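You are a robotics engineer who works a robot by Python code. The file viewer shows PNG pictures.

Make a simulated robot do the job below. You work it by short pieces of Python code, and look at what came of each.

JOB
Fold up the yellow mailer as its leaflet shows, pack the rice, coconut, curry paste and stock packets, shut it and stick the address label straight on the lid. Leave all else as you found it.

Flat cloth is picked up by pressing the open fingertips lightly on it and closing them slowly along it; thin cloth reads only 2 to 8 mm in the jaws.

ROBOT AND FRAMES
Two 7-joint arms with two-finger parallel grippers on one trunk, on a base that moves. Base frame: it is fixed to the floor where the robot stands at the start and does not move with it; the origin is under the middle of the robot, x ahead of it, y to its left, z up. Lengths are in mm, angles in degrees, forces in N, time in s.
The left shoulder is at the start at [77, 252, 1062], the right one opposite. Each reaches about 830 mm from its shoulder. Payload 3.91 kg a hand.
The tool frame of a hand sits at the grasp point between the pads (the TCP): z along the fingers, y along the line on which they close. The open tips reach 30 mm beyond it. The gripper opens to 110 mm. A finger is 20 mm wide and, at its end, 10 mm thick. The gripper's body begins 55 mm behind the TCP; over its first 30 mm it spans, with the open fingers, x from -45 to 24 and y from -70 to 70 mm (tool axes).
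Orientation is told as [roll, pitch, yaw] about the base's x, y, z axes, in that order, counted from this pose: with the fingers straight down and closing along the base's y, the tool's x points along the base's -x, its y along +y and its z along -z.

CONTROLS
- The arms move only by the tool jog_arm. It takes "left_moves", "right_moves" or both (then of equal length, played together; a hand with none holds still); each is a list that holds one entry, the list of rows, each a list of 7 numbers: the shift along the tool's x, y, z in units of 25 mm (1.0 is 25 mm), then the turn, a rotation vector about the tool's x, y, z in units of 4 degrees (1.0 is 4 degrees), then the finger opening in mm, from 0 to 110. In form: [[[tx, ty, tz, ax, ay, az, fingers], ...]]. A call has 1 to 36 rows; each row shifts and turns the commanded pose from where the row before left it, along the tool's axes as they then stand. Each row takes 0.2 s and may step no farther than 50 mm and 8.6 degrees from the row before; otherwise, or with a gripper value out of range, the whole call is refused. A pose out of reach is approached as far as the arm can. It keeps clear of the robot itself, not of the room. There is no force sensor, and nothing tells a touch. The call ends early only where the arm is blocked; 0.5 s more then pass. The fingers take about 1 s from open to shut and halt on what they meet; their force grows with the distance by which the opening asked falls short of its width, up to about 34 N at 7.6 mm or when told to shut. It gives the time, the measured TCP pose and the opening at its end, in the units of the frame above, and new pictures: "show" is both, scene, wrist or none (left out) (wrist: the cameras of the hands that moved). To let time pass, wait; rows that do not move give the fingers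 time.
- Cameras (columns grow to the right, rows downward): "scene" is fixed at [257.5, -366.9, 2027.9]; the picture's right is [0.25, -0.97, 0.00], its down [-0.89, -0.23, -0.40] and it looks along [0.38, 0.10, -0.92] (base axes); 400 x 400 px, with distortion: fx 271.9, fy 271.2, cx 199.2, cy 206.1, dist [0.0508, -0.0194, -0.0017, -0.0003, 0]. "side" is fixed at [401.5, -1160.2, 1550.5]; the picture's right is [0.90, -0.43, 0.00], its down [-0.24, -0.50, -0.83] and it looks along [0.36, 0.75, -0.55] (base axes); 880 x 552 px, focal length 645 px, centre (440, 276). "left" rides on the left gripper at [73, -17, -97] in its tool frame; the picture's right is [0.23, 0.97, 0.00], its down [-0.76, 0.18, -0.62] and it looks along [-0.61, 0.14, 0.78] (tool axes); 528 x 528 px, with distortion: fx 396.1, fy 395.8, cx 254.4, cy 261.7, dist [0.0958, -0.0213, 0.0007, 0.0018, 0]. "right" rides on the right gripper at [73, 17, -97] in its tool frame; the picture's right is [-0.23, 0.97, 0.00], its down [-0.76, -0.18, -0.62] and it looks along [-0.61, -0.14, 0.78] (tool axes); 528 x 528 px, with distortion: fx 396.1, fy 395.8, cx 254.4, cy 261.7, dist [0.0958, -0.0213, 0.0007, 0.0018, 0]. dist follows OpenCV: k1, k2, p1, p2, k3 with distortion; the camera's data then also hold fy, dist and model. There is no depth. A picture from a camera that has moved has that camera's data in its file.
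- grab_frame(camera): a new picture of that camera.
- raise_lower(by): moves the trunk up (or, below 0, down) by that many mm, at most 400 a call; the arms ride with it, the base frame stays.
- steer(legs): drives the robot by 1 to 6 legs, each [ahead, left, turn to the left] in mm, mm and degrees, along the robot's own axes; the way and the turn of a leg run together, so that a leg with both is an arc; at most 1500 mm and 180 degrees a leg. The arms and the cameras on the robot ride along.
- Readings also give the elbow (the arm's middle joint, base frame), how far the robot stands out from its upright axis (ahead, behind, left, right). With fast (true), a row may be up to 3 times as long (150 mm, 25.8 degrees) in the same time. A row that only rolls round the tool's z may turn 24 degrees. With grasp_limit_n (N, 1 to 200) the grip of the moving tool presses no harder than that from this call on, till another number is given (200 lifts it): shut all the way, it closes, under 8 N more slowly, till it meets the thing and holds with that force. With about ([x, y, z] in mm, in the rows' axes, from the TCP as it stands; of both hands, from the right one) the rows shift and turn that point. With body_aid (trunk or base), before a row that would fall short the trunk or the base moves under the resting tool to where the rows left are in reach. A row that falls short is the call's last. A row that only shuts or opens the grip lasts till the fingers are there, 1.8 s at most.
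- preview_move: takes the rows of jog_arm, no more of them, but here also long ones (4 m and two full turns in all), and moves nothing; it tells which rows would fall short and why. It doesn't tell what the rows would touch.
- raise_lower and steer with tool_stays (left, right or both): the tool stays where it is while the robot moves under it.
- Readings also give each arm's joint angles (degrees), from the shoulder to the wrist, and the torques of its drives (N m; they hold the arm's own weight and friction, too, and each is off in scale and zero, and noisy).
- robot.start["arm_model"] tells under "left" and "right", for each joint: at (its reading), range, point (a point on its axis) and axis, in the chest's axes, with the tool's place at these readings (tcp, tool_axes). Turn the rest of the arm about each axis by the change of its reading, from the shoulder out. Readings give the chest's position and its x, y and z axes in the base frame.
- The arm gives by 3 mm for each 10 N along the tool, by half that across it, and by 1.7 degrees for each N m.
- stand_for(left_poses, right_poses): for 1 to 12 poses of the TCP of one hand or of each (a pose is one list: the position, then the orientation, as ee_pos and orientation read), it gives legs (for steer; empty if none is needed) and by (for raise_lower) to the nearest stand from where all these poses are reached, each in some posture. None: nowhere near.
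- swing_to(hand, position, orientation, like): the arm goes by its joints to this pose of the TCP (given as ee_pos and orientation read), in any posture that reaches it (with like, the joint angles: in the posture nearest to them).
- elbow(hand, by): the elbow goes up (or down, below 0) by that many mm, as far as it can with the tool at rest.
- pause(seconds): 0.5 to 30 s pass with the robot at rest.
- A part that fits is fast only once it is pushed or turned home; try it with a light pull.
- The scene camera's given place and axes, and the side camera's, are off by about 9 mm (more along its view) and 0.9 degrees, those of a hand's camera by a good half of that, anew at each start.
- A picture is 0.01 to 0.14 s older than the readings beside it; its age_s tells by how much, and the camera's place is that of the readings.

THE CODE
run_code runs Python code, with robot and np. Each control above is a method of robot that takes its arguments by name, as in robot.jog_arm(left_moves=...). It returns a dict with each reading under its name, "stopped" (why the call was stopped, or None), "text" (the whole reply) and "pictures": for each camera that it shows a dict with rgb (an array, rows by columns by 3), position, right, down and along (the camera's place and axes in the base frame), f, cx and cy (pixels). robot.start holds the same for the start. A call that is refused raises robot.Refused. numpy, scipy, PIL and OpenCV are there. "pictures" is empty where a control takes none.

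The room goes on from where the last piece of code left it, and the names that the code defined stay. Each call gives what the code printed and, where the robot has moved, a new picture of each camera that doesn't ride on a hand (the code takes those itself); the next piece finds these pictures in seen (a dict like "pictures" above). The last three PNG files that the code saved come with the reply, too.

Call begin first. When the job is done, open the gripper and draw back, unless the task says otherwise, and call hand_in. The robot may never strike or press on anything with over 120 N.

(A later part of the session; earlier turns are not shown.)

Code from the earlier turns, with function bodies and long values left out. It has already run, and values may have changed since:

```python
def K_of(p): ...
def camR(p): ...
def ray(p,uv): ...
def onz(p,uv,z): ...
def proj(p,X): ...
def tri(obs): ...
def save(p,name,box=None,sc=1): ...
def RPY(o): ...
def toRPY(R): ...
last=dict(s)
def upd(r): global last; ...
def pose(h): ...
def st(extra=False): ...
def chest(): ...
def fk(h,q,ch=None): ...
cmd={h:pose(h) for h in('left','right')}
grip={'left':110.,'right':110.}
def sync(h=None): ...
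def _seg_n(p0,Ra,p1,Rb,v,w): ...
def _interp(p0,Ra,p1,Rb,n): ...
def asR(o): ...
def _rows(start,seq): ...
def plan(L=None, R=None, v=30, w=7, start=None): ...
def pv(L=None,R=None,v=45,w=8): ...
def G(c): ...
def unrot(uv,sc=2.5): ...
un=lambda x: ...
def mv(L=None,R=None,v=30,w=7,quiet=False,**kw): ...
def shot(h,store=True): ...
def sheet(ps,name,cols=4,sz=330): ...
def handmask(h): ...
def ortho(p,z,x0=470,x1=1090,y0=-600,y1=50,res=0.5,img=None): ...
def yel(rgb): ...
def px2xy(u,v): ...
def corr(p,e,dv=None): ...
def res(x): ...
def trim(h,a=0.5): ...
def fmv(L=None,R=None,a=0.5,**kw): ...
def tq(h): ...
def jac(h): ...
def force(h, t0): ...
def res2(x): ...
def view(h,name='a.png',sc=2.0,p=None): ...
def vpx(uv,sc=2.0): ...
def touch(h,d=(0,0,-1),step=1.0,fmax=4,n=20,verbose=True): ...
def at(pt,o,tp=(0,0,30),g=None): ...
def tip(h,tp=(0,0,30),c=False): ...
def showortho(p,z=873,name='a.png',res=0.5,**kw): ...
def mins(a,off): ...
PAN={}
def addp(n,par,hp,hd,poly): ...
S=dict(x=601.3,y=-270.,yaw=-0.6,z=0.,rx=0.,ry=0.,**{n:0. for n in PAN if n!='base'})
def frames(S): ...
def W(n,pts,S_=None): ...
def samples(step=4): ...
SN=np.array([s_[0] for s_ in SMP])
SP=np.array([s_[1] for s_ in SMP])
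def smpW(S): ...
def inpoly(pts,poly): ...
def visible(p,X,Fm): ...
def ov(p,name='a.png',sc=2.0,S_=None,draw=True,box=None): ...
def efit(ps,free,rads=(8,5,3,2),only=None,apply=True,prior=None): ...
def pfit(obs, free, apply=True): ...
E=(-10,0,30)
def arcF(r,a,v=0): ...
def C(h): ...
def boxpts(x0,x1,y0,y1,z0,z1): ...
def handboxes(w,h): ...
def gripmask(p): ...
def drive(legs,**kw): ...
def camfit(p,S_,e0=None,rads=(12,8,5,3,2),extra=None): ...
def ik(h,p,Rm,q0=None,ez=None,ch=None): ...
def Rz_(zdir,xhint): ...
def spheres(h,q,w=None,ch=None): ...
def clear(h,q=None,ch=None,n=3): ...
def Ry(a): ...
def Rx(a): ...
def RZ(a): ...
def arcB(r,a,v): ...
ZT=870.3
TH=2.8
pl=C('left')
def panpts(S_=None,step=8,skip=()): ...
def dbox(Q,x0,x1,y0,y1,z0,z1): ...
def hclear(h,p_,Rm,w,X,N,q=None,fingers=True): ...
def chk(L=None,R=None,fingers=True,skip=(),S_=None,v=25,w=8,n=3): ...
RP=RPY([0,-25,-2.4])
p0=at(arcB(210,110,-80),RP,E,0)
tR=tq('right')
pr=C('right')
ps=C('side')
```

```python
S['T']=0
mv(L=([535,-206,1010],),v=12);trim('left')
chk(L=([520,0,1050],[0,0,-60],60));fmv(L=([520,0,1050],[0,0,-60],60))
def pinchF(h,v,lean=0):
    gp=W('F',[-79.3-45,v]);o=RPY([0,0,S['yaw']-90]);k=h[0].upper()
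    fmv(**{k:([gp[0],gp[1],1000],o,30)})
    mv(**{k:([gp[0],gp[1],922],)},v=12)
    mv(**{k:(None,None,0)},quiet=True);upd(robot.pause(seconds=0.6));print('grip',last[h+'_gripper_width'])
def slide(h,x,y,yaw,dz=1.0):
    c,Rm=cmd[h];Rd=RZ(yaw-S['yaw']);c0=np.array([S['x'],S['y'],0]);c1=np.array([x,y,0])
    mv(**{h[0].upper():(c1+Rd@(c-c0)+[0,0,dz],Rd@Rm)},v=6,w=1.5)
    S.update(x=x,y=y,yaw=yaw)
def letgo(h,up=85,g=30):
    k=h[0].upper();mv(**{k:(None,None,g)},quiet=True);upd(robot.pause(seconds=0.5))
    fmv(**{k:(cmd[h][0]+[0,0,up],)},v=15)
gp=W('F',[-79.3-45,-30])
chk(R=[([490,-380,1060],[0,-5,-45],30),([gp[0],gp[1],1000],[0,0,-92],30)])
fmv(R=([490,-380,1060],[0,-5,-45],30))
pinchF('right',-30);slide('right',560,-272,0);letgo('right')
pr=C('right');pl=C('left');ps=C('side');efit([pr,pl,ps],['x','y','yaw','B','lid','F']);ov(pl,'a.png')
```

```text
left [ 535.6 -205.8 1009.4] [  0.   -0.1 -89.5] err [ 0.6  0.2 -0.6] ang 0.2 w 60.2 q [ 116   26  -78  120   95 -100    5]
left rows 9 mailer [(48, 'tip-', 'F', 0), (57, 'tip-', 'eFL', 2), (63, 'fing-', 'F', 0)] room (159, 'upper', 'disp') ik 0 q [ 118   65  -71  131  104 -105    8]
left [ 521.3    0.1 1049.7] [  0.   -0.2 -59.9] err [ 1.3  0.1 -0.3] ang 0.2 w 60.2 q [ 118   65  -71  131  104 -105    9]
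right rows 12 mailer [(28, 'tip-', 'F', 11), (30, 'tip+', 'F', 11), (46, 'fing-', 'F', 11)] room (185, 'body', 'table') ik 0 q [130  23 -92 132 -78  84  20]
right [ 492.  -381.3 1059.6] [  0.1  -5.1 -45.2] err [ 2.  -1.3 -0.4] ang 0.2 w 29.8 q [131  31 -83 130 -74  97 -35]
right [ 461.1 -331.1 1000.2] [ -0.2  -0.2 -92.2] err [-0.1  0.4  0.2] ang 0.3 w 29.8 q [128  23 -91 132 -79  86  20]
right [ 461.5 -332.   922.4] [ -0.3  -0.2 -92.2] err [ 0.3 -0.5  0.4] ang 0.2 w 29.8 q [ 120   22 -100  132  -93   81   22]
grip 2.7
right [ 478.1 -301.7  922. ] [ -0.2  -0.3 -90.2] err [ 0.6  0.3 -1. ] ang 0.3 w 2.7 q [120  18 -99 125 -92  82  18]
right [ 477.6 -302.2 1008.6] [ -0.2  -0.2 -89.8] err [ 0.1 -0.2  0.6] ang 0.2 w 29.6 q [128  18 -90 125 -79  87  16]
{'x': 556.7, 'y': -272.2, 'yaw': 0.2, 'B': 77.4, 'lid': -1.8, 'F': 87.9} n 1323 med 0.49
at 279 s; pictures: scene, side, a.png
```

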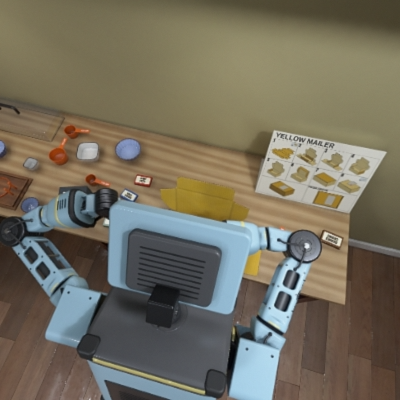

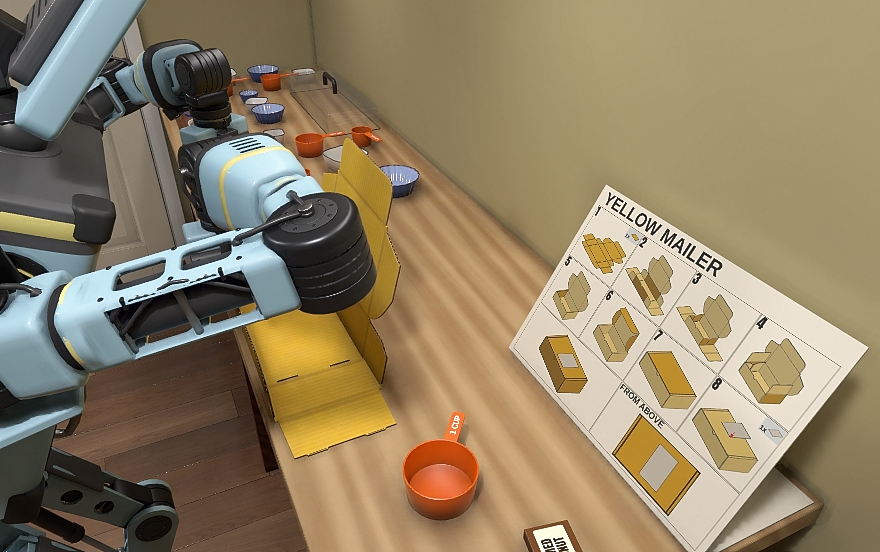

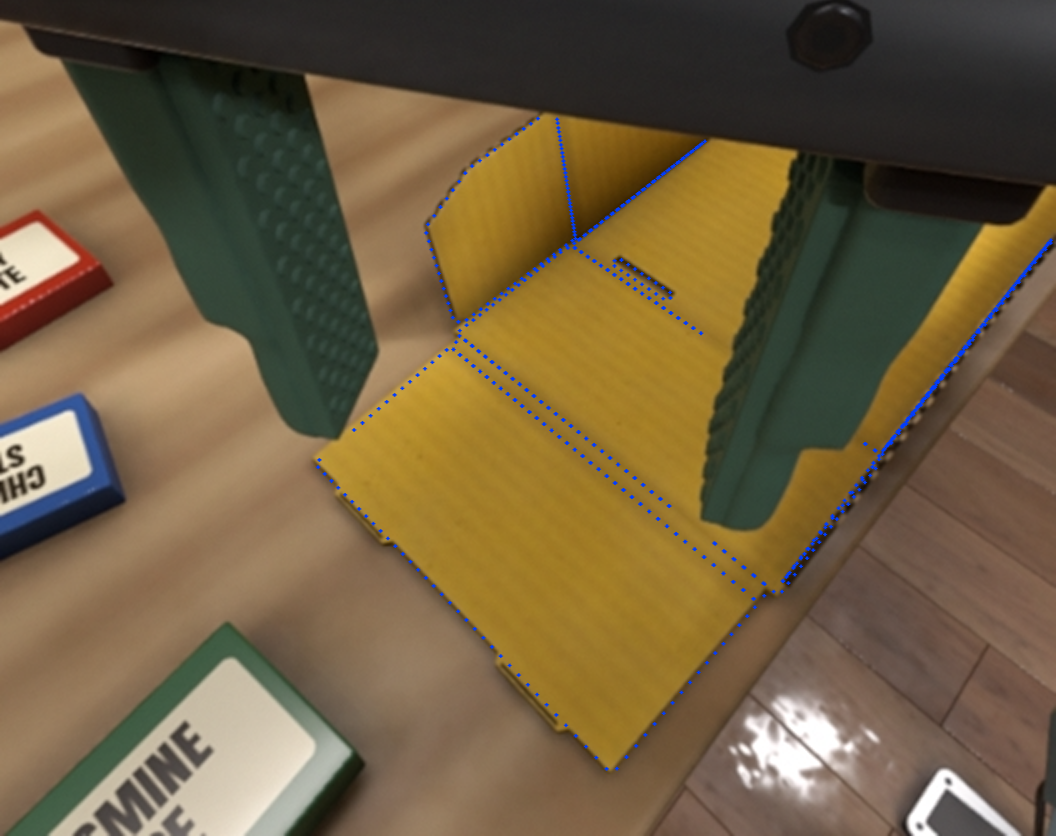

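```python
def holdflap(h,v=230,u=-6,tilt=27,g=100,press=10):
    sg=1 if h=='left' else -1;k=h[0].upper()
    RH=RZ(S['yaw'])@Rx(-sg*tilt)@RPY([0,0,-90]);e=(10*sg,0,30)
    pt=W('base',[u,sg*v]);pt[2]=ZT+TH
    return [at(pt+[0,0,d],RH,e,g) for d in(130,20,4,-press)]
hw=holdflap('right')
Rl=Rz_([-.3,-.92,-.3],[0,0,1])
lw=[([690,20,1070],[0,0,0],0),at([715,-30,1010],Rl),at(arcB(100,50,200),Rl),at(arcB(100,55,100),Rl)]
chk(L=lw,R=hw[:3])
```

```text
left rows 31 mailer [(12, 'body', 'DL', 30), (24, 'fing+', 'DL', 30), (26, 'tip+', 'lid', 30)] room (39, 'body', 'curry') ik 0 q [ 92  37 -69  70 143 -79  92]
right rows 31 mailer [(6, 'tip+', 'IR', 25), (6, 'tip-', 'IR', 25), (23, 'fing+', 'IR', 25)] room (51, 'body', 'handle') ik 0 q [105  70 -90 125 -83  62 -39]
at 279 s; pictures: none, as the robot has not moved
```

```python
fmv(R=hw[0]);fmv(R=hw[1],v=20);mv(R=hw[2],v=6,quiet=True);tR=tq('right');mv(R=hw[3],v=4);print(force('right',tR))
fmv(L=lw[:2]);fmv(L=lw[2:],v=12);tL=tq('left')
def sweepB(amax):
    mv(L=[at(arcB(100,a,100),Rl) for a in list(np.arange(65,amax,12))+[amax]],v=7,quiet=True);print(force('left',tL))
    pl=C('left');ps=C('side');pr=C('right');S.update(B=amax+2,lid=9)
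    efit([pl,ps,pr],['x','y','yaw','B','lid'],rads=(8,5,3))
    mv(L=[at(arcB(102,a,100),Rl) for a in list(np.arange(amax-10,62,-12))+[60]],v=7,quiet=True)
    pl=C('left');ps=C('side');pr=C('right');S.update(B=88,lid=0)
    efit([pl,ps,pr],['x','y','yaw','B','lid'],rads=(12,8,5,3));ov(pl,'a.png');ov(ps,'b.png',box=(160,100,460,480),sc=3)
sweepB(120)
```

```text
right [ 549.4 -507.2 1034.1] [  0.2  27.3 -89.9] err [-2.1 -0.3 -0.3] ang 0.4 w 100.2 q [118  70 -79 126 -68  77 -34]
right [ 552.4 -506.8  925.2] [  0.2  27.2 -89.9] err [0.9 0.1 0.8] ang 0.3 w 100.2 q [106  70 -87 126 -81  64 -38]
right [ 551.6 -507.3  903.6] [  0.1  27.3 -89.9] err [ 0.1 -0.4  9.2] ang 0.3 w 100.3 q [108  70 -92 126 -82  61 -39]
[-3.2 -4.8 24.1]
left [ 723.5   -2.5 1019.4] [ 0.  72.4 71.8] err [-0.4  0.3  0.5] ang 0.4 w 0.3 q [103  44 -72  54 149 -99  88]
left [ 701.6 -144.3  963.1] [-1.1 72.9 70.5] err [-0.3  0.2  0.6] ang 0.5 w 0.3 q [ 92  38 -68  71 142 -79  93]
[ 4.2 -3.9  4.5]
{'x': 556.3, 'y': -272.3, 'yaw': -0.3, 'B': 114.9, 'lid': 20.6} n 757 med 0.51
{'x': 556.8, 'y': -272.7, 'yaw': -0.1, 'B': 92.8, 'lid': 1.7} n 960 med 0.87
at 302 s; pictures: scene, side, a.png, b.png
```

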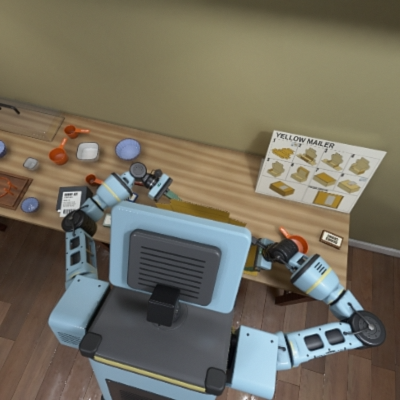

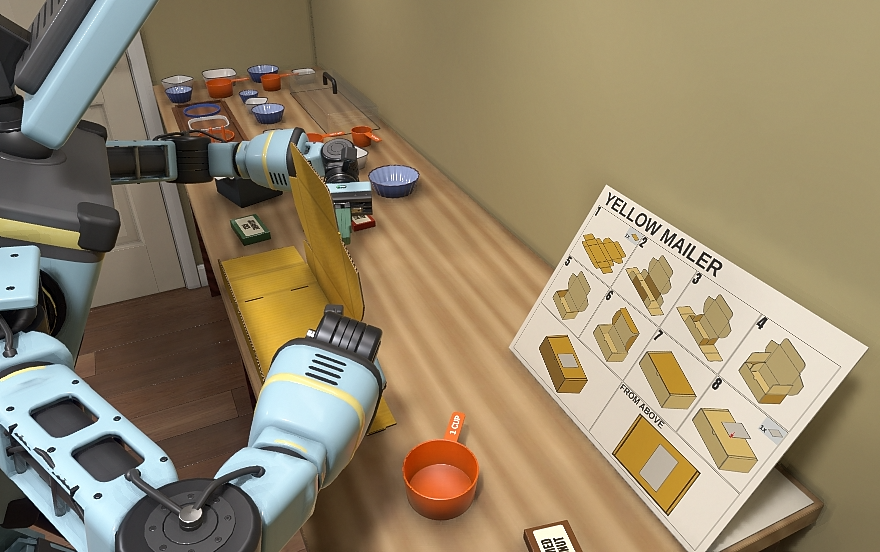

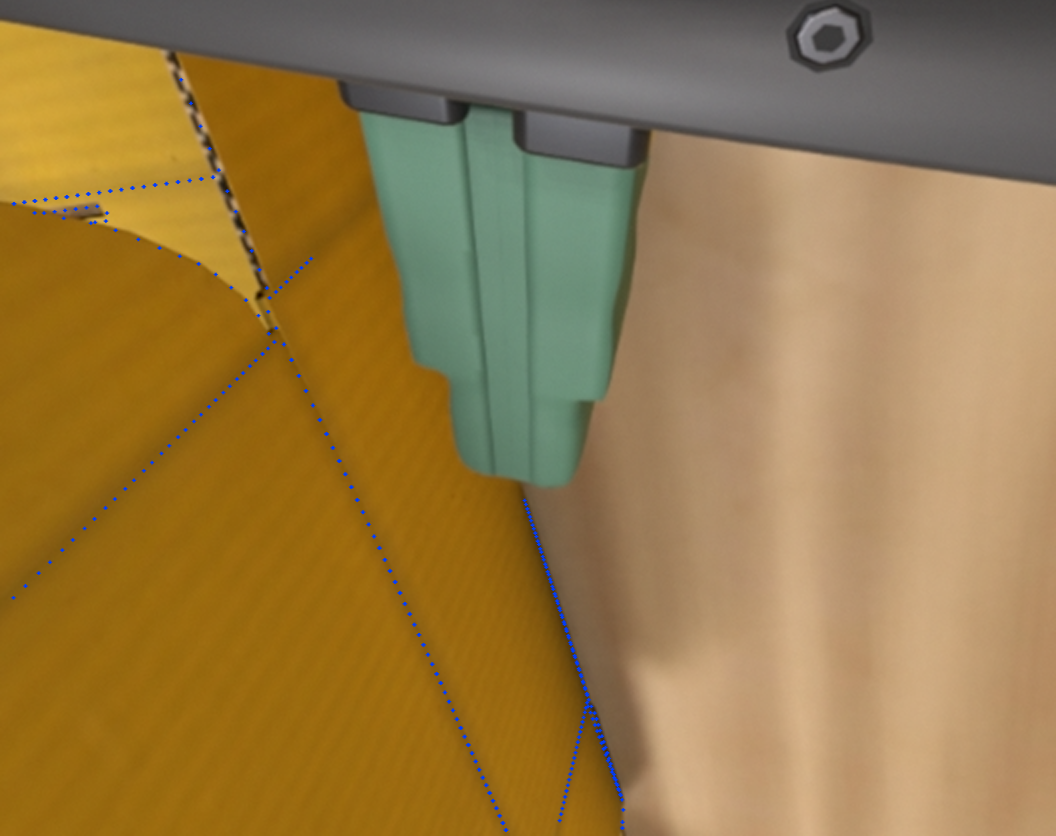

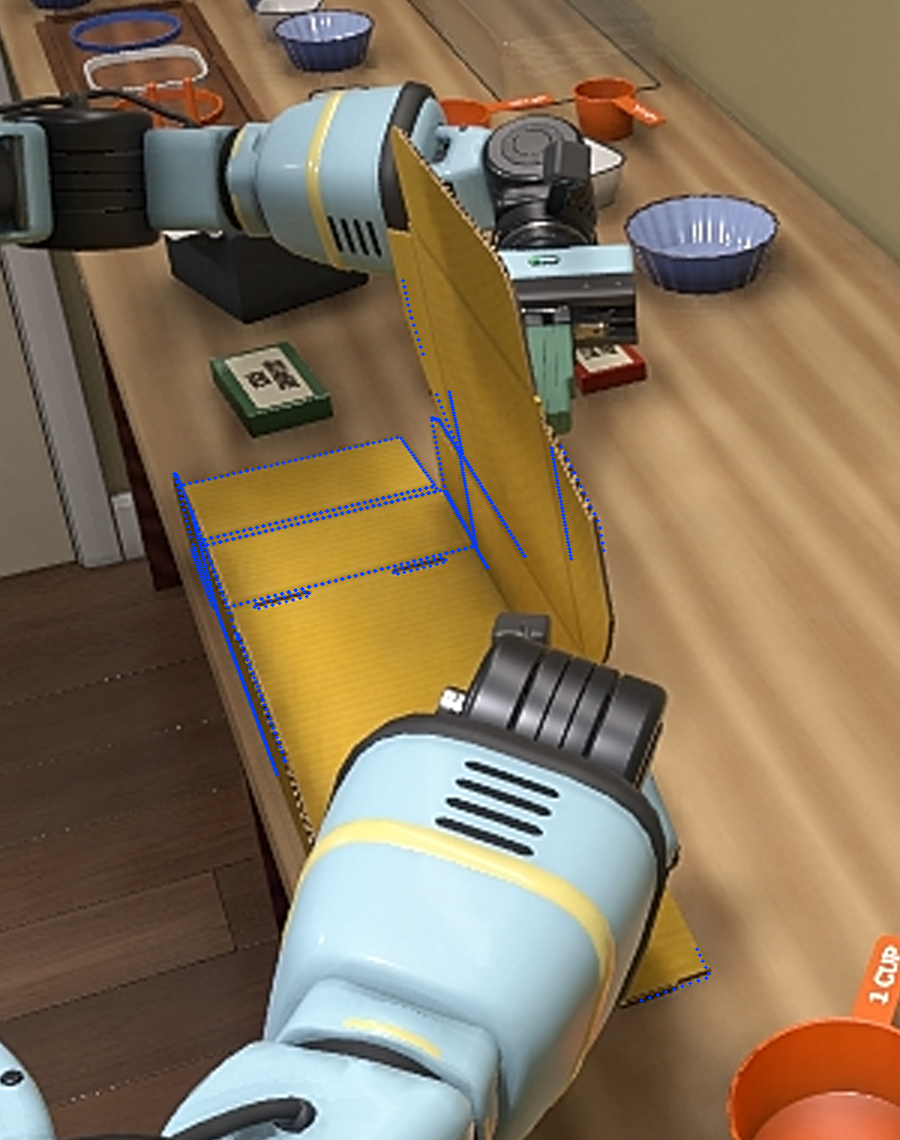

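```python
def earpt(name,eps,r=56,off=11,z=18):
    su=1 if name[1]=='B' else -1;sv=1 if name[2]=='L' else -1;e=np.radians(eps)
    return W('base',[su*(79.3-r*np.sin(e)+off*np.cos(e)),sv*(120+r*np.cos(e)+off*np.sin(e)),z])
def chkstates(h,wps,states,q=None,skip=(),nb=3):
    q=np.array(last[h+'_joint angles']) if q is None else q
    for wp,stt in zip(wps,states):
        S2=dict(S);S2.update(stt);X,N=panpts(S2,skip=skip);q,e=ik(h,wp[0],asR(wp[1]),q)
        c=hclear(h,wp[0],asR(wp[1]),wp[2] if wp[2] is not None else grip[h],X,N,q)
        print({k:round(v) for k,v in stt.items()},[(round(float(d)),a,str(b)) for d,a,b in c[:nb]],'| nonfinger',[(round(float(d)),a,str(b)) for d,a,b in c if a[:3] not in('tip','fin')][:1],clear(h,q,n=1),'ik %.0f'%e,np.round(q).astype(int))
    return q
def earR(name,eps):
    sv=1 if name[2]=='L' else -1
    if name[1]=='B':
        ax=np.interp(eps,[0,60,130],[0.1,-0.1,-0.2]);ay=np.interp(eps,[0,60,130],[.68,.6,.45])
    else:
        ax=np.interp(eps,[0,90,130],[-0.1,0,0.]);ay=np.interp(eps,[0,90,130],[0.1,.3,.3])
    return RZ(S['yaw'])@Rz_(-np.array([ax,sv*ay,np.sqrt(1-ax*ax-ay*ay)]),[-1,0,0])
eps=[-15,0,20,40,60,80,100,125]
wps=[at(earpt('eBL',e),earR('eBL',e),g=0) for e in eps]
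app=[at(arcB(100,55,215),Rl),at(arcB(130,65,260),Rl),at(earpt('eBL',-15)+[10,50,90],earR('eBL',0))]
chk(L=app+wps[:1])
chkstates('left',wps,[dict(eBL=max(e,0)) for e in eps])
```

```text
left rows 24 mailer [(15, 'tip+', 'eBL', 23), (15, 'tip-', 'eBL', 23), (17, 'fing+', 'eBL', 23)] room (30, 'body', 'table') ik 0 q [ 87  50 -62  94 110 -74  32]
{'eBL': 0} [(16, 'tip+', 'eBL'), (16, 'tip-', 'eBL'), (18, 'fing+', 'eBL')] | nonfinger [(21, 'body', 'DL')] [(30, 'body', 'table')] ik 0 [ 89  51 -66  94 112 -72  31]
{'eBL': 0} [(2, 'tip-', 'eBL'), (2, 'tip+', 'eBL'), (4, 'fing+', 'eBL')] | nonfinger [(13, 'body', 'DL')] [(30, 'body', 'table')] ik 0 [ 88  54 -66  98 112 -71  32]
{'eBL': 20} [(2, 'tip-', 'eBL'), (4, 'tip+', 'eBL'), (6, 'fing-', 'eBL')] | nonfinger [(8, 'body', 'DL')] [(37, 'body', 'table')] ik 0 [ 88  58 -66 107 107 -66  38]
{'eBL': 40} [(-1, 'body', 'DL'), (0, 'tip-', 'eBL'), (5, 'tip+', 'eBL')] | nonfinger [(-1, 'body', 'DL')] [(41, 'body', 'table')] ik 0 [ 87  61 -67 115 101 -62  46]
{'eBL': 60} [(-2, 'body', 'DL'), (1, 'tip-', 'eBL'), (6, 'fing-', 'eBL')] | nonfinger [(-2, 'body', 'DL')] [(43, 'body', 'table')] ik 0 [ 87  62 -68 122  92 -59  54]
{'eBL': 80} [(1, 'tip-', 'eBL'), (7, 'fing-', 'eBL'), (9, 'tip+', 'eBL')] | nonfinger [(11, 'body', 'DL')] [(47, 'body', 'table')] ik 0 [ 88  60 -69 126  85 -61  63]
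{'eBL': 100} [(2, 'tip-', 'eBL'), (8, 'fing-', 'eBL'), (11, 'tip+', 'eBL')] | nonfinger [(18, 'body', 'lid')] [(51, 'body', 'table')] ik 0 [ 89  56 -70 128  78 -64  71]
{'eBL': 125} [(1, 'tip-', 'eBL'), (5, 'fing-', 'eBL'), (7, 'tip+', 'eBL')] | nonfinger [(17, 'body', 'lid')] [(56, 'body', 'table')] ik 0 [ 91  50 -72 128  72 -69  78]
at 302 s; pictures: none, as the robot has not moved
```

```python
def earR(name,eps):
    sv=1 if name[2]=='L' else -1
    if name[1]=='B':
        ax=np.interp(eps,[0,35,60,130],[0.05,-0.05,-0.2,-0.2]);ay=np.interp(eps,[0,50,80,130],[.74,.75,.62,.45])
    else:
        ax=np.interp(eps,[0,90,130],[-0.1,0,0.]);ay=np.interp(eps,[0,90,130],[0.1,.3,.3])
    return RZ(S['yaw'])@Rz_(-np.array([ax,sv*ay,np.sqrt(1-ax*ax-ay*ay)]),[-1,0,0])
eps=[-15,0,20,35,50,65,80,100,125]
wps=[at(earpt('eBL',e,r=58),earR('eBL',e),g=0) for e in eps]
chkstates('left',wps,[dict(eBL=max(e,0)) for e in eps],nb=1)
app=[at(arcB(100,55,215),Rl),at(arcB(130,65,260),Rl),at(earpt('eBL',-15)+[10,50,90],earR('eBL',0))]
fmv(L=app,v=20);fmv(L=wps[:1],v=15);tL=tq('left')
mv(L=wps[1:],v=6,w=4);print(force('left',tL))
pl=C('left');S['eBL']=125;ov(pl,'a.png')
mv(L=[at(earpt('eBL',e,r=58),earR('eBL',e)) for e in(110,95,80,65,55)],v=6,w=4,quiet=True)
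pl=C('left');ps=C('side');S['eBL']=88;ov(pl,'b.png')
```

```text
{'eBL': 0} [(17, 'tip+', 'eBL')] | nonfinger [(24, 'body', 'DL')] [(23, 'body', 'table')] ik 0 [ 85  53 -63  96 114 -68  29]
{'eBL': 0} [(2, 'tip+', 'eBL')] | nonfinger [(22, 'body', 'DL')] [(23, 'body', 'table')] ik 0 [ 84  56 -63  99 114 -67  29]
{'eBL': 20} [(1, 'tip-', 'eBL')] | nonfinger [(22, 'body', 'DL')] [(24, 'body', 'table')] ik 0 [ 82  61 -63 107 112 -61  32]
{'eBL': 35} [(1, 'tip-', 'eBL')] | nonfinger [(19, 'body', 'DL')] [(23, 'body', 'table')] ik 0 [ 80  63 -63 112 110 -56  35]
{'eBL': 50} [(3, 'tip-', 'eBL')] | nonfinger [(15, 'body', 'DL')] [(19, 'body', 'table')] ik 0 [ 78  67 -63 119 104 -47  40]
{'eBL': 65} [(1, 'tip-', 'eBL')] | nonfinger [(12, 'body', 'DL')] [(27, 'body', 'table')] ik 0 [ 79  67 -65 126  90 -48  54]
{'eBL': 80} [(1, 'tip-', 'eBL')] | nonfinger [(19, 'body', 'DL')] [(36, 'body', 'table')] ik 0 [ 82  63 -66 129  82 -54  63]
{'eBL': 100} [(3, 'tip-', 'eBL')] | nonfinger [(24, 'body', 'DL')] [(45, 'body', 'table')] ik 0 [ 85  58 -68 130  75 -61  72]
{'eBL': 125} [(0, 'tip-', 'eBL')] | nonfinger [(19, 'body', 'lid')] [(55, 'body', 'table')] ik 0 [ 89  50 -70 129  71 -69  78]
left [671.1 -30.2 999.7] [-47.7   1.9  -1.9] err [-1.9 -0.8 -0.1] ang 0.3 w 0.3 q [ 92  57 -57  94 119 -79  31]
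left [662.8 -76.7 912. ] [-47.9   2.   -2. ] err [-0.7  0.8  2.2] ang 0.2 w 0.3 q [ 85  53 -62  96 113 -68  30]
left [ 576.3 -162.   915.5] [-29.   -9.9   5.3] err [-0.2  1.  -0. ] ang 0.3 w 0.3 q [ 89  50 -69 129  71 -70  78]
[-2.6  6.3  5.1]
at 319 s; pictures: scene, side, a.png, b.png
```

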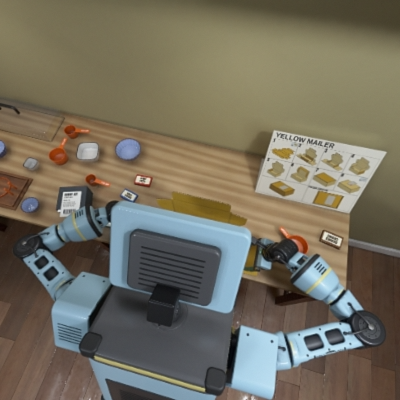

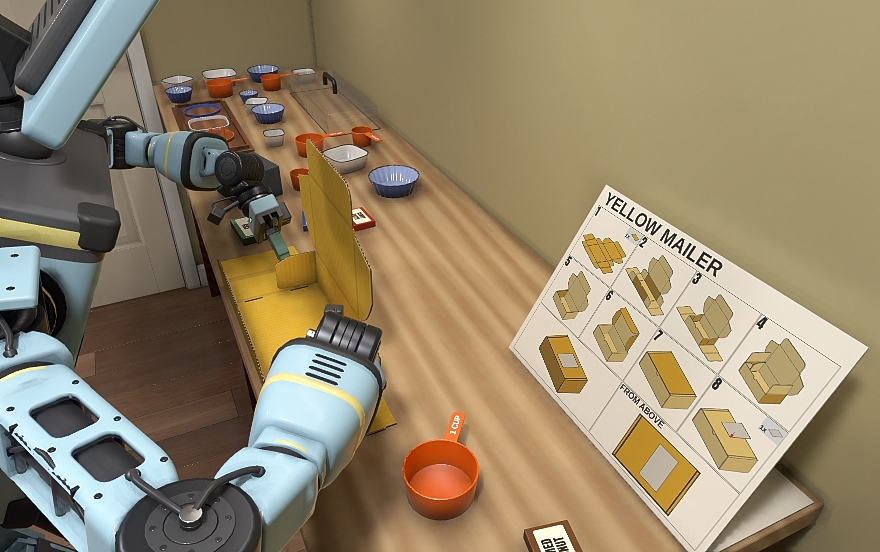

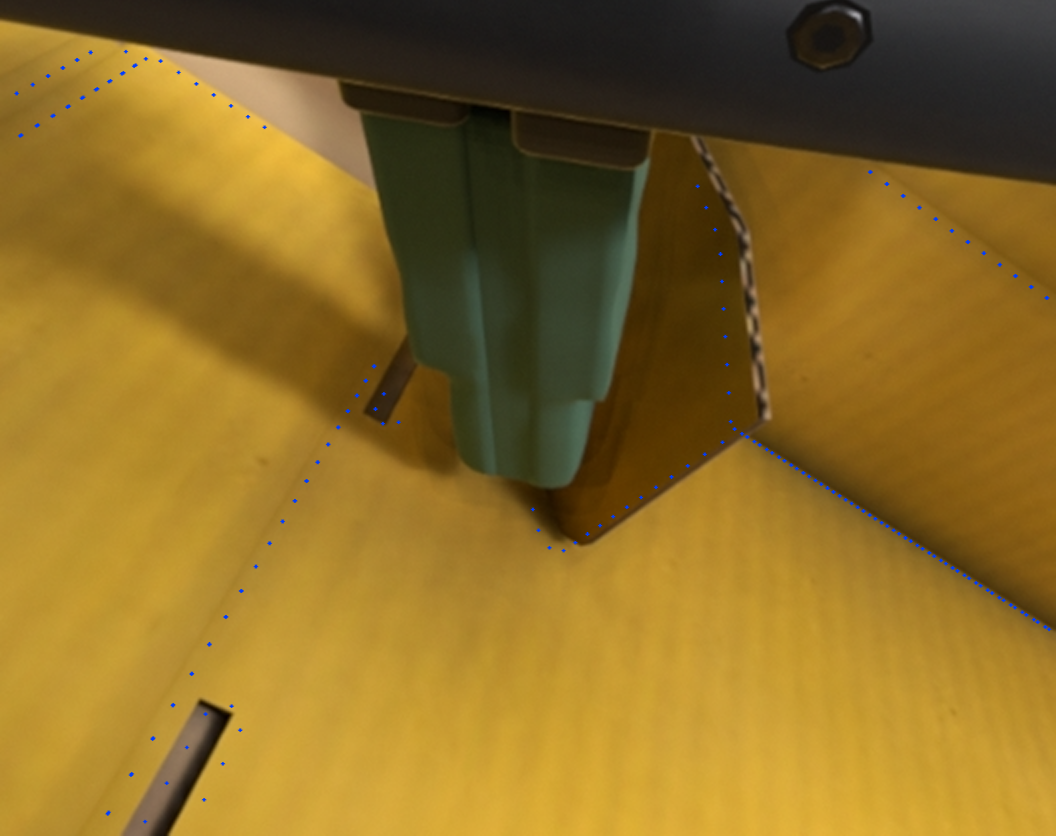

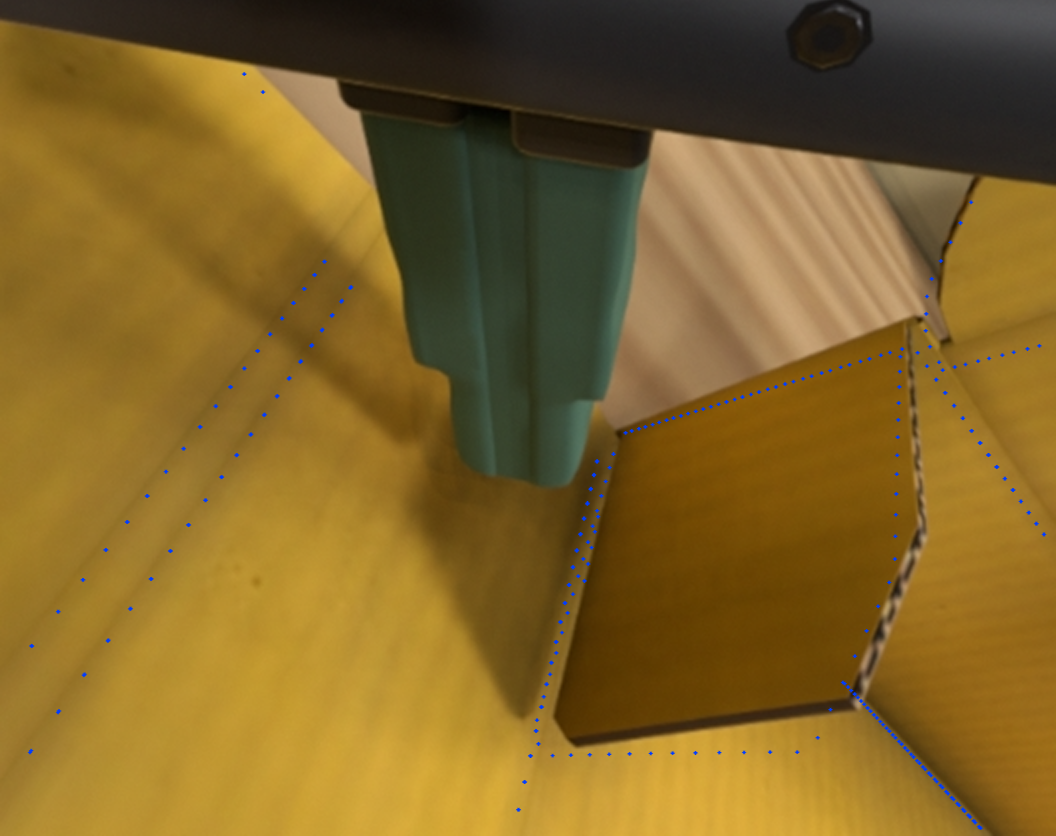

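```python
S.update(B=88,eBL=89)
efit([pl,ps],['x','y','B','lid','eBL'],rads=(12,8,5,3))
eps=[-15,0,20,40,60,80,100,122]
wps=[at(earpt('eFL',e,r=58),earR('eFL',e),g=0) for e in eps]
app=[at(earpt('eBL',55,r=58)+[-20,50,100],earR('eBL',55)),at(earpt('eFL',-15,r=58)+[0,10,100],earR('eFL',0))]
chk(L=app+wps[:1])
chkstates('left',wps,[dict(eFL=max(e,0)) for e in eps],nb=1)
```

```text
{'x': 558.2, 'y': -274.2, 'B': 90.9, 'lid': -1.2, 'eBL': 87.6} n 1037 med 0.82
left rows 16 mailer [(14, 'tip+', 'eFL', 13), (14, 'tip-', 'eFL', 13), (16, 'fing+', 'eFL', 14)] room (41, 'body', 'table') ik 34 q [ 162   29 -146  143   90  -38   96]
{'eFL': 0} [(15, 'tip-', 'eFL')] | nonfinger [(37, 'body', 'F')] [(97, 'body', 'table')] ik 32 [ 131   49 -112  143   83  -71   94]
{'eFL': 0} [(1, 'tip-', 'eFL')] | nonfinger [(36, 'body', 'F')] [(98, 'body', 'table')] ik 21 [ 147   45 -130  143   85  -58   93]
{'eFL': 20} [(-1, 'tip-', 'eFL')] | nonfinger [(37, 'body', 'eFL')] [(96, 'body', 'table')] ik 2 [ 149   48 -132  143   85  -55   90]
{'eFL': 40} [(-2, 'fing-', 'eFL')] | nonfinger [(37, 'body', 'eFL')] [(88, 'body', 'table')] ik 0 [ 147   48 -131  139   88  -53   85]
{'eFL': 60} [(0, 'fing-', 'eFL')] | nonfinger [(38, 'body', 'eFL')] [(85, 'body', 'table')] ik 0 [ 145   47 -129  135   92  -51   80]
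{'eFL': 80} [(0, 'fing-', 'eFL')] | nonfinger [(38, 'body', 'eFL')] [(81, 'body', 'table')] ik 0 [ 143   45 -127  131   96  -49   78]
{'eFL': 100} [(1, 'fing-', 'eFL')] | nonfinger [(37, 'body', 'eFL')] [(79, 'body', 'table')] ik 0 [ 141   42 -125  129   97  -48   78]
{'eFL': 122} [(0, 'tip-', 'eFL')] | nonfinger [(32, 'body', 'eBL')] [(79, 'body', 'table')] ik 0 [ 141   38 -124  129   96  -47   83]
at 319 s; pictures: none, as the robot has not moved
```

```python
S.update(x=557.2,y=-273)
hl=holdflap('left',v=235,tilt=15)
a0=at(earpt('eBL',55,r=58)+[-20,60,100],earR('eBL',55))
chk(L=[a0]+hl[:3])
eps=[-15,0,20,35,50,65,80,100,123]
wps=[at(earpt('eBR',e,r=58),earR('eBR',e),g=0) for e in eps]
app=[hw[0],at(earpt('eBR',-15)+[-30,-70,150],RPY([25,0,-30]),g=0),at(earpt('eBR',-15)+[10,-35,80],earR('eBR',0))]
chk(R=app+wps[:1],n=5)
chkstates('right',wps,[dict(eBR=max(e,0)) for e in eps],nb=1)
```

```text
left rows 24 mailer [(5, 'tip+', 'IL', 23), (5, 'tip-', 'IL', 23), (23, 'body', 'DL', 0)] room (41, 'body', 'table') ik 0 q [ 85  62 -61 127  86 -85 -29]
right rows 23 mailer [(14, 'tip-', 'eBR', 22), (15, 'fing+', 'eBR', 22), (15, 'fing-', 'eBR', 22), (15, 'tip+', 'IR', 0), (15, 'tip+', 'eBR', 22)] room (23, 'body', 'table') ik 0 q [  95   55  -77   96  -60   61 -154]
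{'eBR': 0} [(16, 'tip-', 'eBR')] | nonfinger [(19, 'body', 'DR')] [(23, 'body', 'table')] ik 0 [  91   54  -71   96  -63   64 -152]
{'eBR': 0} [(1, 'tip-', 'eBR')] | nonfinger [(22, 'body', 'DR')] [(16, 'body', 'handle')] ik 0 [  90   57  -71   99  -63   63 -152]
{'eBR': 20} [(1, 'tip+', 'eBR')] | nonfinger [(22, 'body', 'DR')] [(11, 'body', 'handle')] ik 0 [  88   62  -71  107  -65   57 -149]
{'eBR': 35} [(0, 'tip+', 'eBR')] | nonfinger [(19, 'body', 'DR')] [(22, 'body', 'handle')] ik 0 [  87   64  -71  113  -68   52 -146]
{'eBR': 50} [(1, 'tip+', 'eBR')] | nonfinger [(16, 'body', 'DR')] [(19, 'body', 'table')] ik 0 [  85   67  -72  120  -75   44 -140]
{'eBR': 65} [(2, 'tip+', 'eBR')] | nonfinger [(20, 'body', 'DR')] [(27, 'body', 'table')] ik 0 [  87   67  -73  126  -90   44 -124]
{'eBR': 80} [(2, 'tip+', 'eBR')] | nonfinger [(27, 'body', 'DR')] [(36, 'body', 'table')] ik 0 [  89   64  -74  129  -98   50 -115]
{'eBR': 100} [(2, 'tip+', 'eBR')] | nonfinger [(25, 'cam', 'eFR')] [(45, 'body', 'table')] ik 0 [  92   58  -75  131 -104   57 -106]
{'eBR': 123} [(2, 'tip+', 'eBR')] | nonfinger [(26, 'cam', 'eFR')] [(54, 'body', 'table')] ik 0 [  95   51  -77  129 -108   65 -100]
at 319 s; pictures: none, as the robot has not moved
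```

```python
fmv(L=[a0,hl[0]],v=20);fmv(L=hl[1],v=20);mv(L=hl[2],v=6,quiet=True);tL=tq('left');mv(L=hl[3],v=4);print(force('left',tL))
mv(R=hw[1],v=6,quiet=True);trim('right')
fmv(R=app,v=20);fmv(R=wps[:1],v=12);tR=tq('right');print(clear('right'))
mv(R=wps[1:],v=6,w=4)
mv(R=[at(earpt('eBR',e,r=58),earR('eBR',e)) for e in(110,95,80,65)],v=6,w=4,quiet=True)
fmv(R=at(earpt('eBR',65,r=58)+[-30,-50,90],earR('eBR',80)),v=15)
pr=C('right');ps=C('side');S['eBR']=86
efit([pr,ps],['x','y','yaw','B','lid','eBR','eBL'],rads=(12,8,5,3));ov(pr,'a.png')
```

```text
left [ 552.6  -39.8 1034.8] [ -0.3 -15.1 -90.3] err [1.1 0.1 0.1] ang 0.4 w 100.3 q [ 99  59 -53 126 102 -99 -24]
left [551.3 -39.8 924.8] [ -0.2 -15.1 -90.1] err [-0.2  0.1  0.1] ang 0.2 w 100.3 q [ 87  63 -60 128  88 -87 -29]
left [551.2 -38.5 903.6] [  0.1 -15.  -90.2] err [-0.3  1.4  8.9] ang 0.1 w 100.3 q [ 84  63 -61 127  85 -85 -30]
[-2.6  2.  21.7]
right [ 673.6 -500.2  989.5] [48.1  1.9  1.8] err [ 0.7  1.4 -0.3] ang 0.4 w 0.0 q [ 102   58  -73   94  -55   71 -152]
right [ 662.3 -469.8  909. ] [48.1  1.8  2. ] err [-1.1 -1.3 -0.8] ang 0.3 w 0.0 q [  95   55  -78   96  -60   61 -154]
[(22, 'body', 'table'), (24, 'body', 'table'), (26, 'body', 'handle')]
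right [ 575.  -385.6  915. ] [ 29.2 -10.1  -5.3] err [-0.7 -0.7 -0.4] ang 0.4 w 0.0 q [ 103   51  -85  129 -107   60  -98]
right [ 552.1 -496.7 1003.5] [39.5 -8.9 -7.2] err [-0.2 -0.6  1. ] ang 0.4 w 0.0 q [ 103   78  -73  133  -76   57 -124]
{'x': 554.4, 'y': -271.5, 'yaw': 0.1, 'B': 90.4, 'lid': -0.5, 'eBR': 81.2, 'eBL': 70.9} n 906 med 0.64
at 347 s; pictures: scene, side, a.png
```

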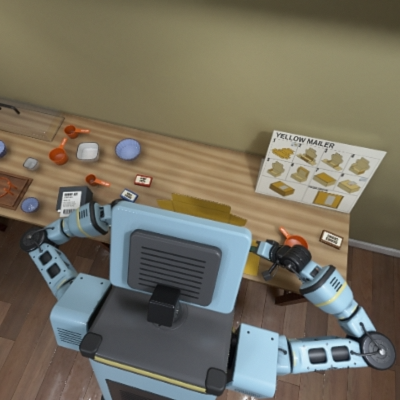

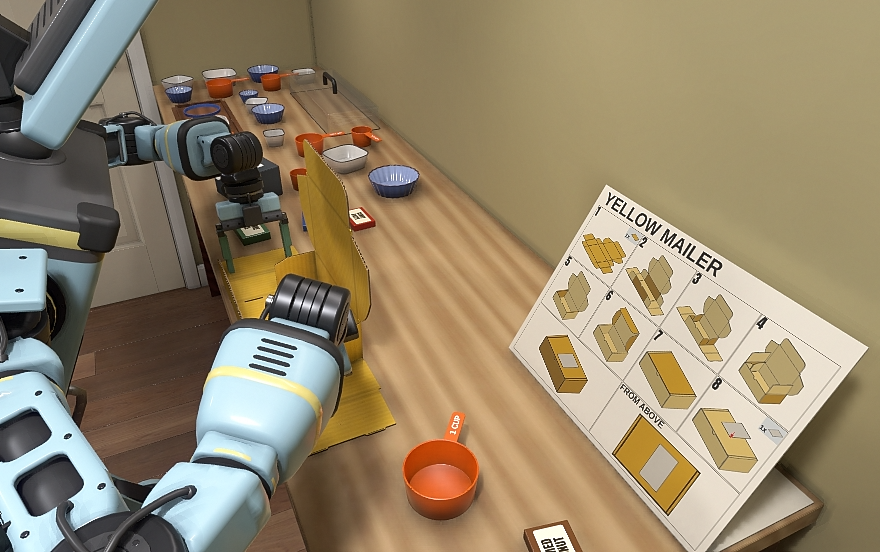

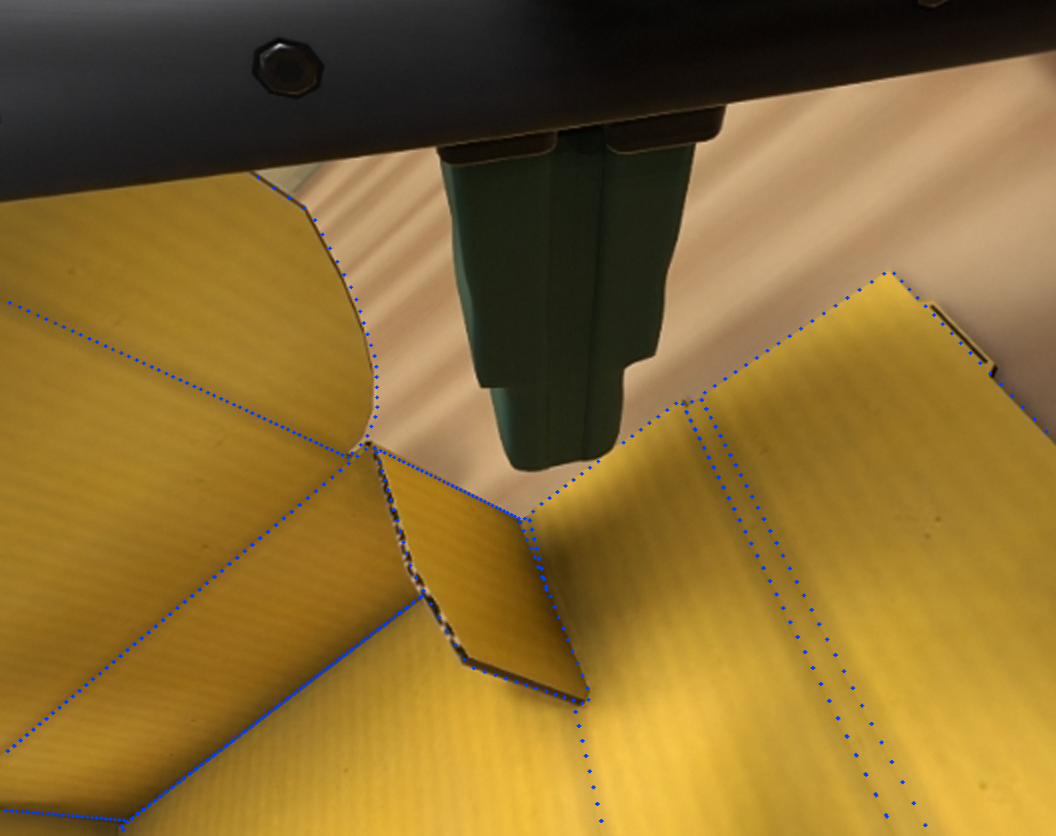

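```python
S.update(eBL=88,x=555,y=-272)
mv(R=at(earpt('eBR',68,r=58),earR('eBR',68)),v=12,quiet=True)
mv(R=[at(earpt('eBR',e,r=58),earR('eBR',e)) for e in(80,95,110,122,131)],v=6,w=4)
mv(R=[at(earpt('eBR',e,r=58),earR('eBR',e)) for e in(115,100,85,70)],v=6,w=4,quiet=True)
fmv(R=at(earpt('eBR',65,r=58)+[-30,-50,90],earR('eBR',80)),v=15)
pr=C('right');S['eBR']=87
efit([pr],['x','y','yaw','B','lid','eBR'],rads=(12,8,5,3));ov(pr,'a.png')
mv(L=hl[1],v=6,quiet=True);trim('left')
fmv(L=([550,-20,1050],[0,0,-60],100),R=([550,-530,1050],[10,0,0]))
drive([[-110,0,0]])
pl=C('left');pr=C('right');ps=C('side');efit([pl,pr,ps],['x','y','yaw','B','lid','F','eBL','eBR']);ov(pl,'b.png')
```

```text
right [ 577.1 -374.6  915. ] [ 27.7 -10.2  -5.4] err [-0.3  1.1 -0.8] ang 0.2 w 0.0 q [ 104   48  -86  128 -108   62  -96]
right [ 549.2 -493.9 1002.1] [39.9 -9.  -7.2] err [-1.4  1.2 -0.4] ang 0.2 w 0.0 q [ 106   78  -75  134  -76   55 -124]
{'x': 555.7, 'y': -271.3, 'yaw': 0.2, 'B': 88.0, 'lid': 1.6, 'eBR': 90.5} n 364 med 0.44
left [ 549.4  -20.6 1048.7] [  0.2   0.  -59.8] err [-0.6 -0.6 -1.3] ang 0.3 w 100.3 q [ 112   57  -66  126  100 -108   10]
right [ 551.6 -530.7 1050. ] [ 9.9 -0.1 -0.3] err [ 1.6 -0.7  0. ] ang 0.3 w 0.0 q [ 119   64  -75  125  -74   95 -116]
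None [42.8, -272.9, -0.1]
{'x': 554.8, 'y': -271.8, 'yaw': 0.1, 'B': 87.9, 'lid': 0.9, 'F': 88.6, 'eBL': 86.3, 'eBR': 90.0} n 1664 med 0.50
at 363 s; pictures: scene, side, a.png, b.png
```

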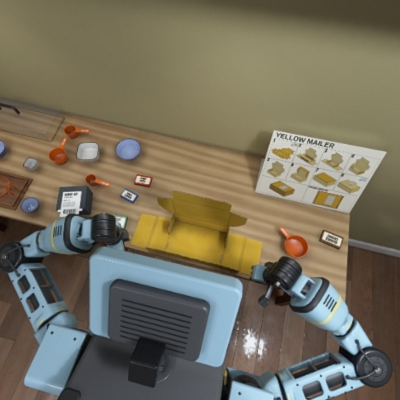

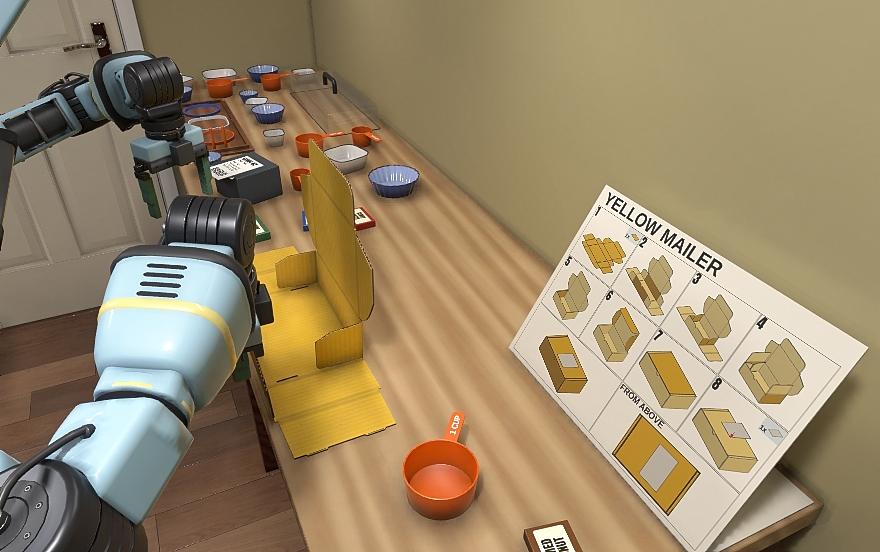

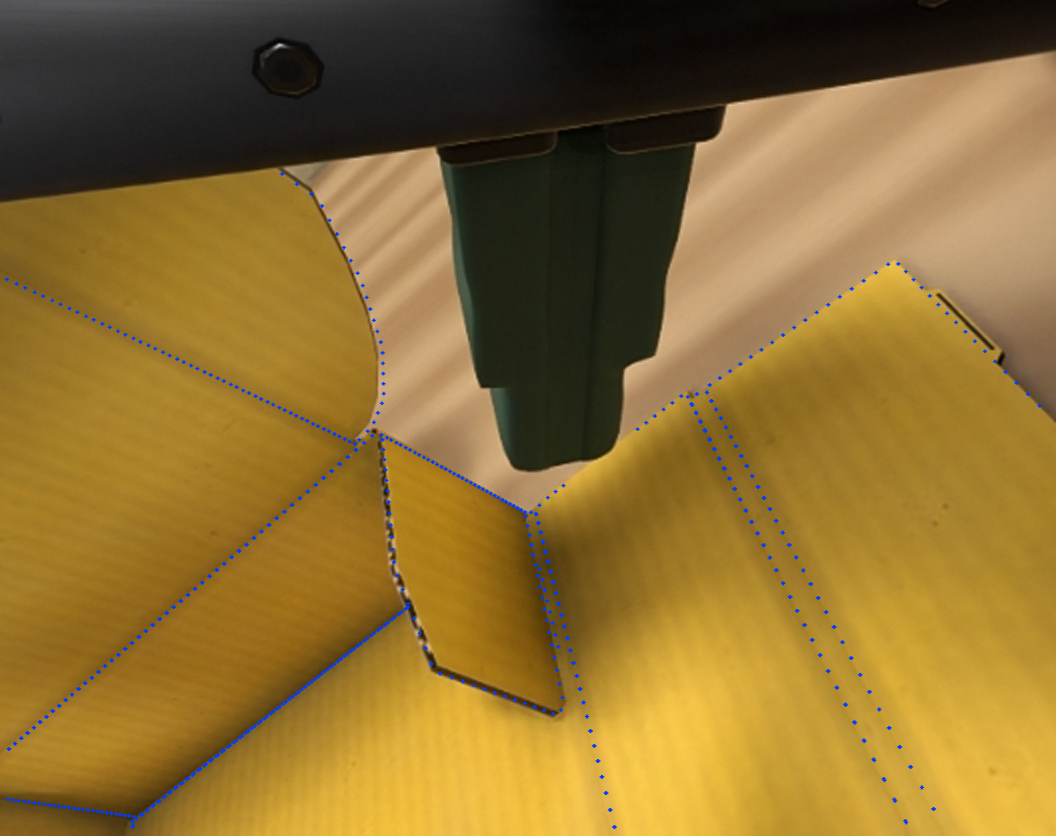

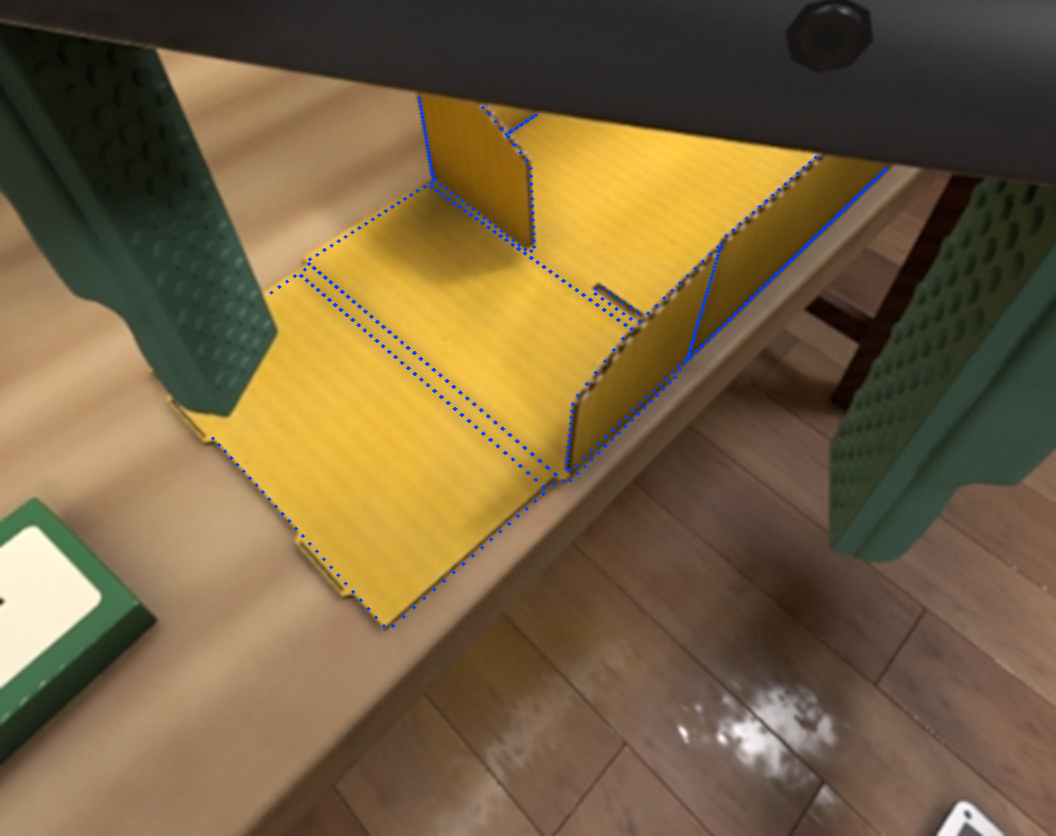

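```python
def hold(h,wl):
    k=h[0].upper();fmv(**{k:wl[0]},quiet=True);fmv(**{k:wl[1]},v=20,quiet=True);mv(**{k:wl[2]},v=6,quiet=True);t0=tq(h);mv(**{k:wl[3]},v=4,quiet=True);print('hold',h,pose(h)[0],force(h,t0))
def unhold(h,wl):
    k=h[0].upper();mv(**{k:wl[1]},v=6,quiet=True);trim(h);fmv(**{k:wl[0]},v=20,quiet=True)
def frontear(h,name,emax):
    k=h[0].upper();sv=1 if h=='left' else -1
    eps=[-18,0,20,40,60,80,100,115,emax]
    wps=[at(earpt(name,e,r=58),earR(name,e),g=0) for e in eps]
    app=[at(earpt(name,-18,r=58)+[0,0,110],earR(name,0),g=0)]
    if chk(**{k:app+wps[:1]})<5: return
    fmv(**{k:app},quiet=True);fmv(**{k:wps[:1]},v=15,quiet=True)
    mv(**{k:wps[1:]},v=6,w=4)
    mv(**{k:[at(earpt(name,e,r=58),earR(name,e)) for e in(115,100,85,70)]},v=6,w=4,quiet=True)
    fmv(**{k:at(earpt(name,65,r=58)+[-10,sv*40,110],earR(name,80),g=60)},v=15,quiet=True)
    S[name]=88;p=C(h);efit([p],['x','y','yaw','F',name],rads=(12,8,5,3));return p
hl=holdflap('left',v=235,tilt=15);chk(L=hl[:3]);hold('left',hl)
pr=frontear('right','eFR',128);ov(pr,'a.png')
unhold('left',hl)
hw=holdflap('right',v=235,tilt=20);chk(R=hw[:3]);hold('right',hw)
pl=frontear('left','eFL',128);ov(pl,'b.png')
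```

```text
left rows 11 mailer [(5, 'tip+', 'IL', 10), (5, 'tip-', 'IL', 10), (25, 'fing+', 'IL', 10)] room (72, 'cam', 'rice') ik 0 q [ 94  52 -69 103  87 -85 -41]
hold left [550.1 -37.8 905.2] [ 0.6  0.6 15.9]
right rows 9 mailer [(15, 'tip+', 'eFR', 6), (15, 'tip-', 'eFR', 6), (16, 'fing-', 'eFR', 7)] room (101, 'body', 'table') ik 0 q [ 108   50  -88  129 -101   83 -100]
right [ 528.8 -374.2  919.2] [17.3 -0.1  0.2] err [ 0.6 -0.4  0.9] ang 0.2 w 0.0 q [ 106   37  -84  105  -91   76 -113]
{'x': 557.4, 'y': -268.4, 'yaw': 0.2, 'F': 85.4, 'eFR': 83.6} n 285 med 0.45
right rows 18 mailer [(5, 'tip+', 'IR', 17), (5, 'tip-', 'IR', 17), (24, 'fing+', 'IR', 17)] room (58, 'body', 'handle') ik 0 q [106  53 -86 102 -83  72 -45]
hold right [ 553.8 -503.9  903.3] [-5.4 -3.1 21.3]
left rows 17 mailer [(13, 'tip+', 'eFL', 14), (13, 'tip-', 'eFL', 14), (15, 'fing-', 'eFL', 15)] room (101, 'body', 'table') ik 0 q [102  52 -81 130  78 -87  78]
left [ 531.7 -166.   918.8] [-17.4  -0.2   0.3] err [1.5 0.5 0.5] ang 0.2 w 0.0 q [100  38 -77 105  85 -80  66]
{'x': 559.0, 'y': -271.9, 'yaw': -0.1, 'F': 90.4, 'eFL': 85.1} n 193 med 0.54
at 411 s; pictures: scene, side, a.png, b.png
```

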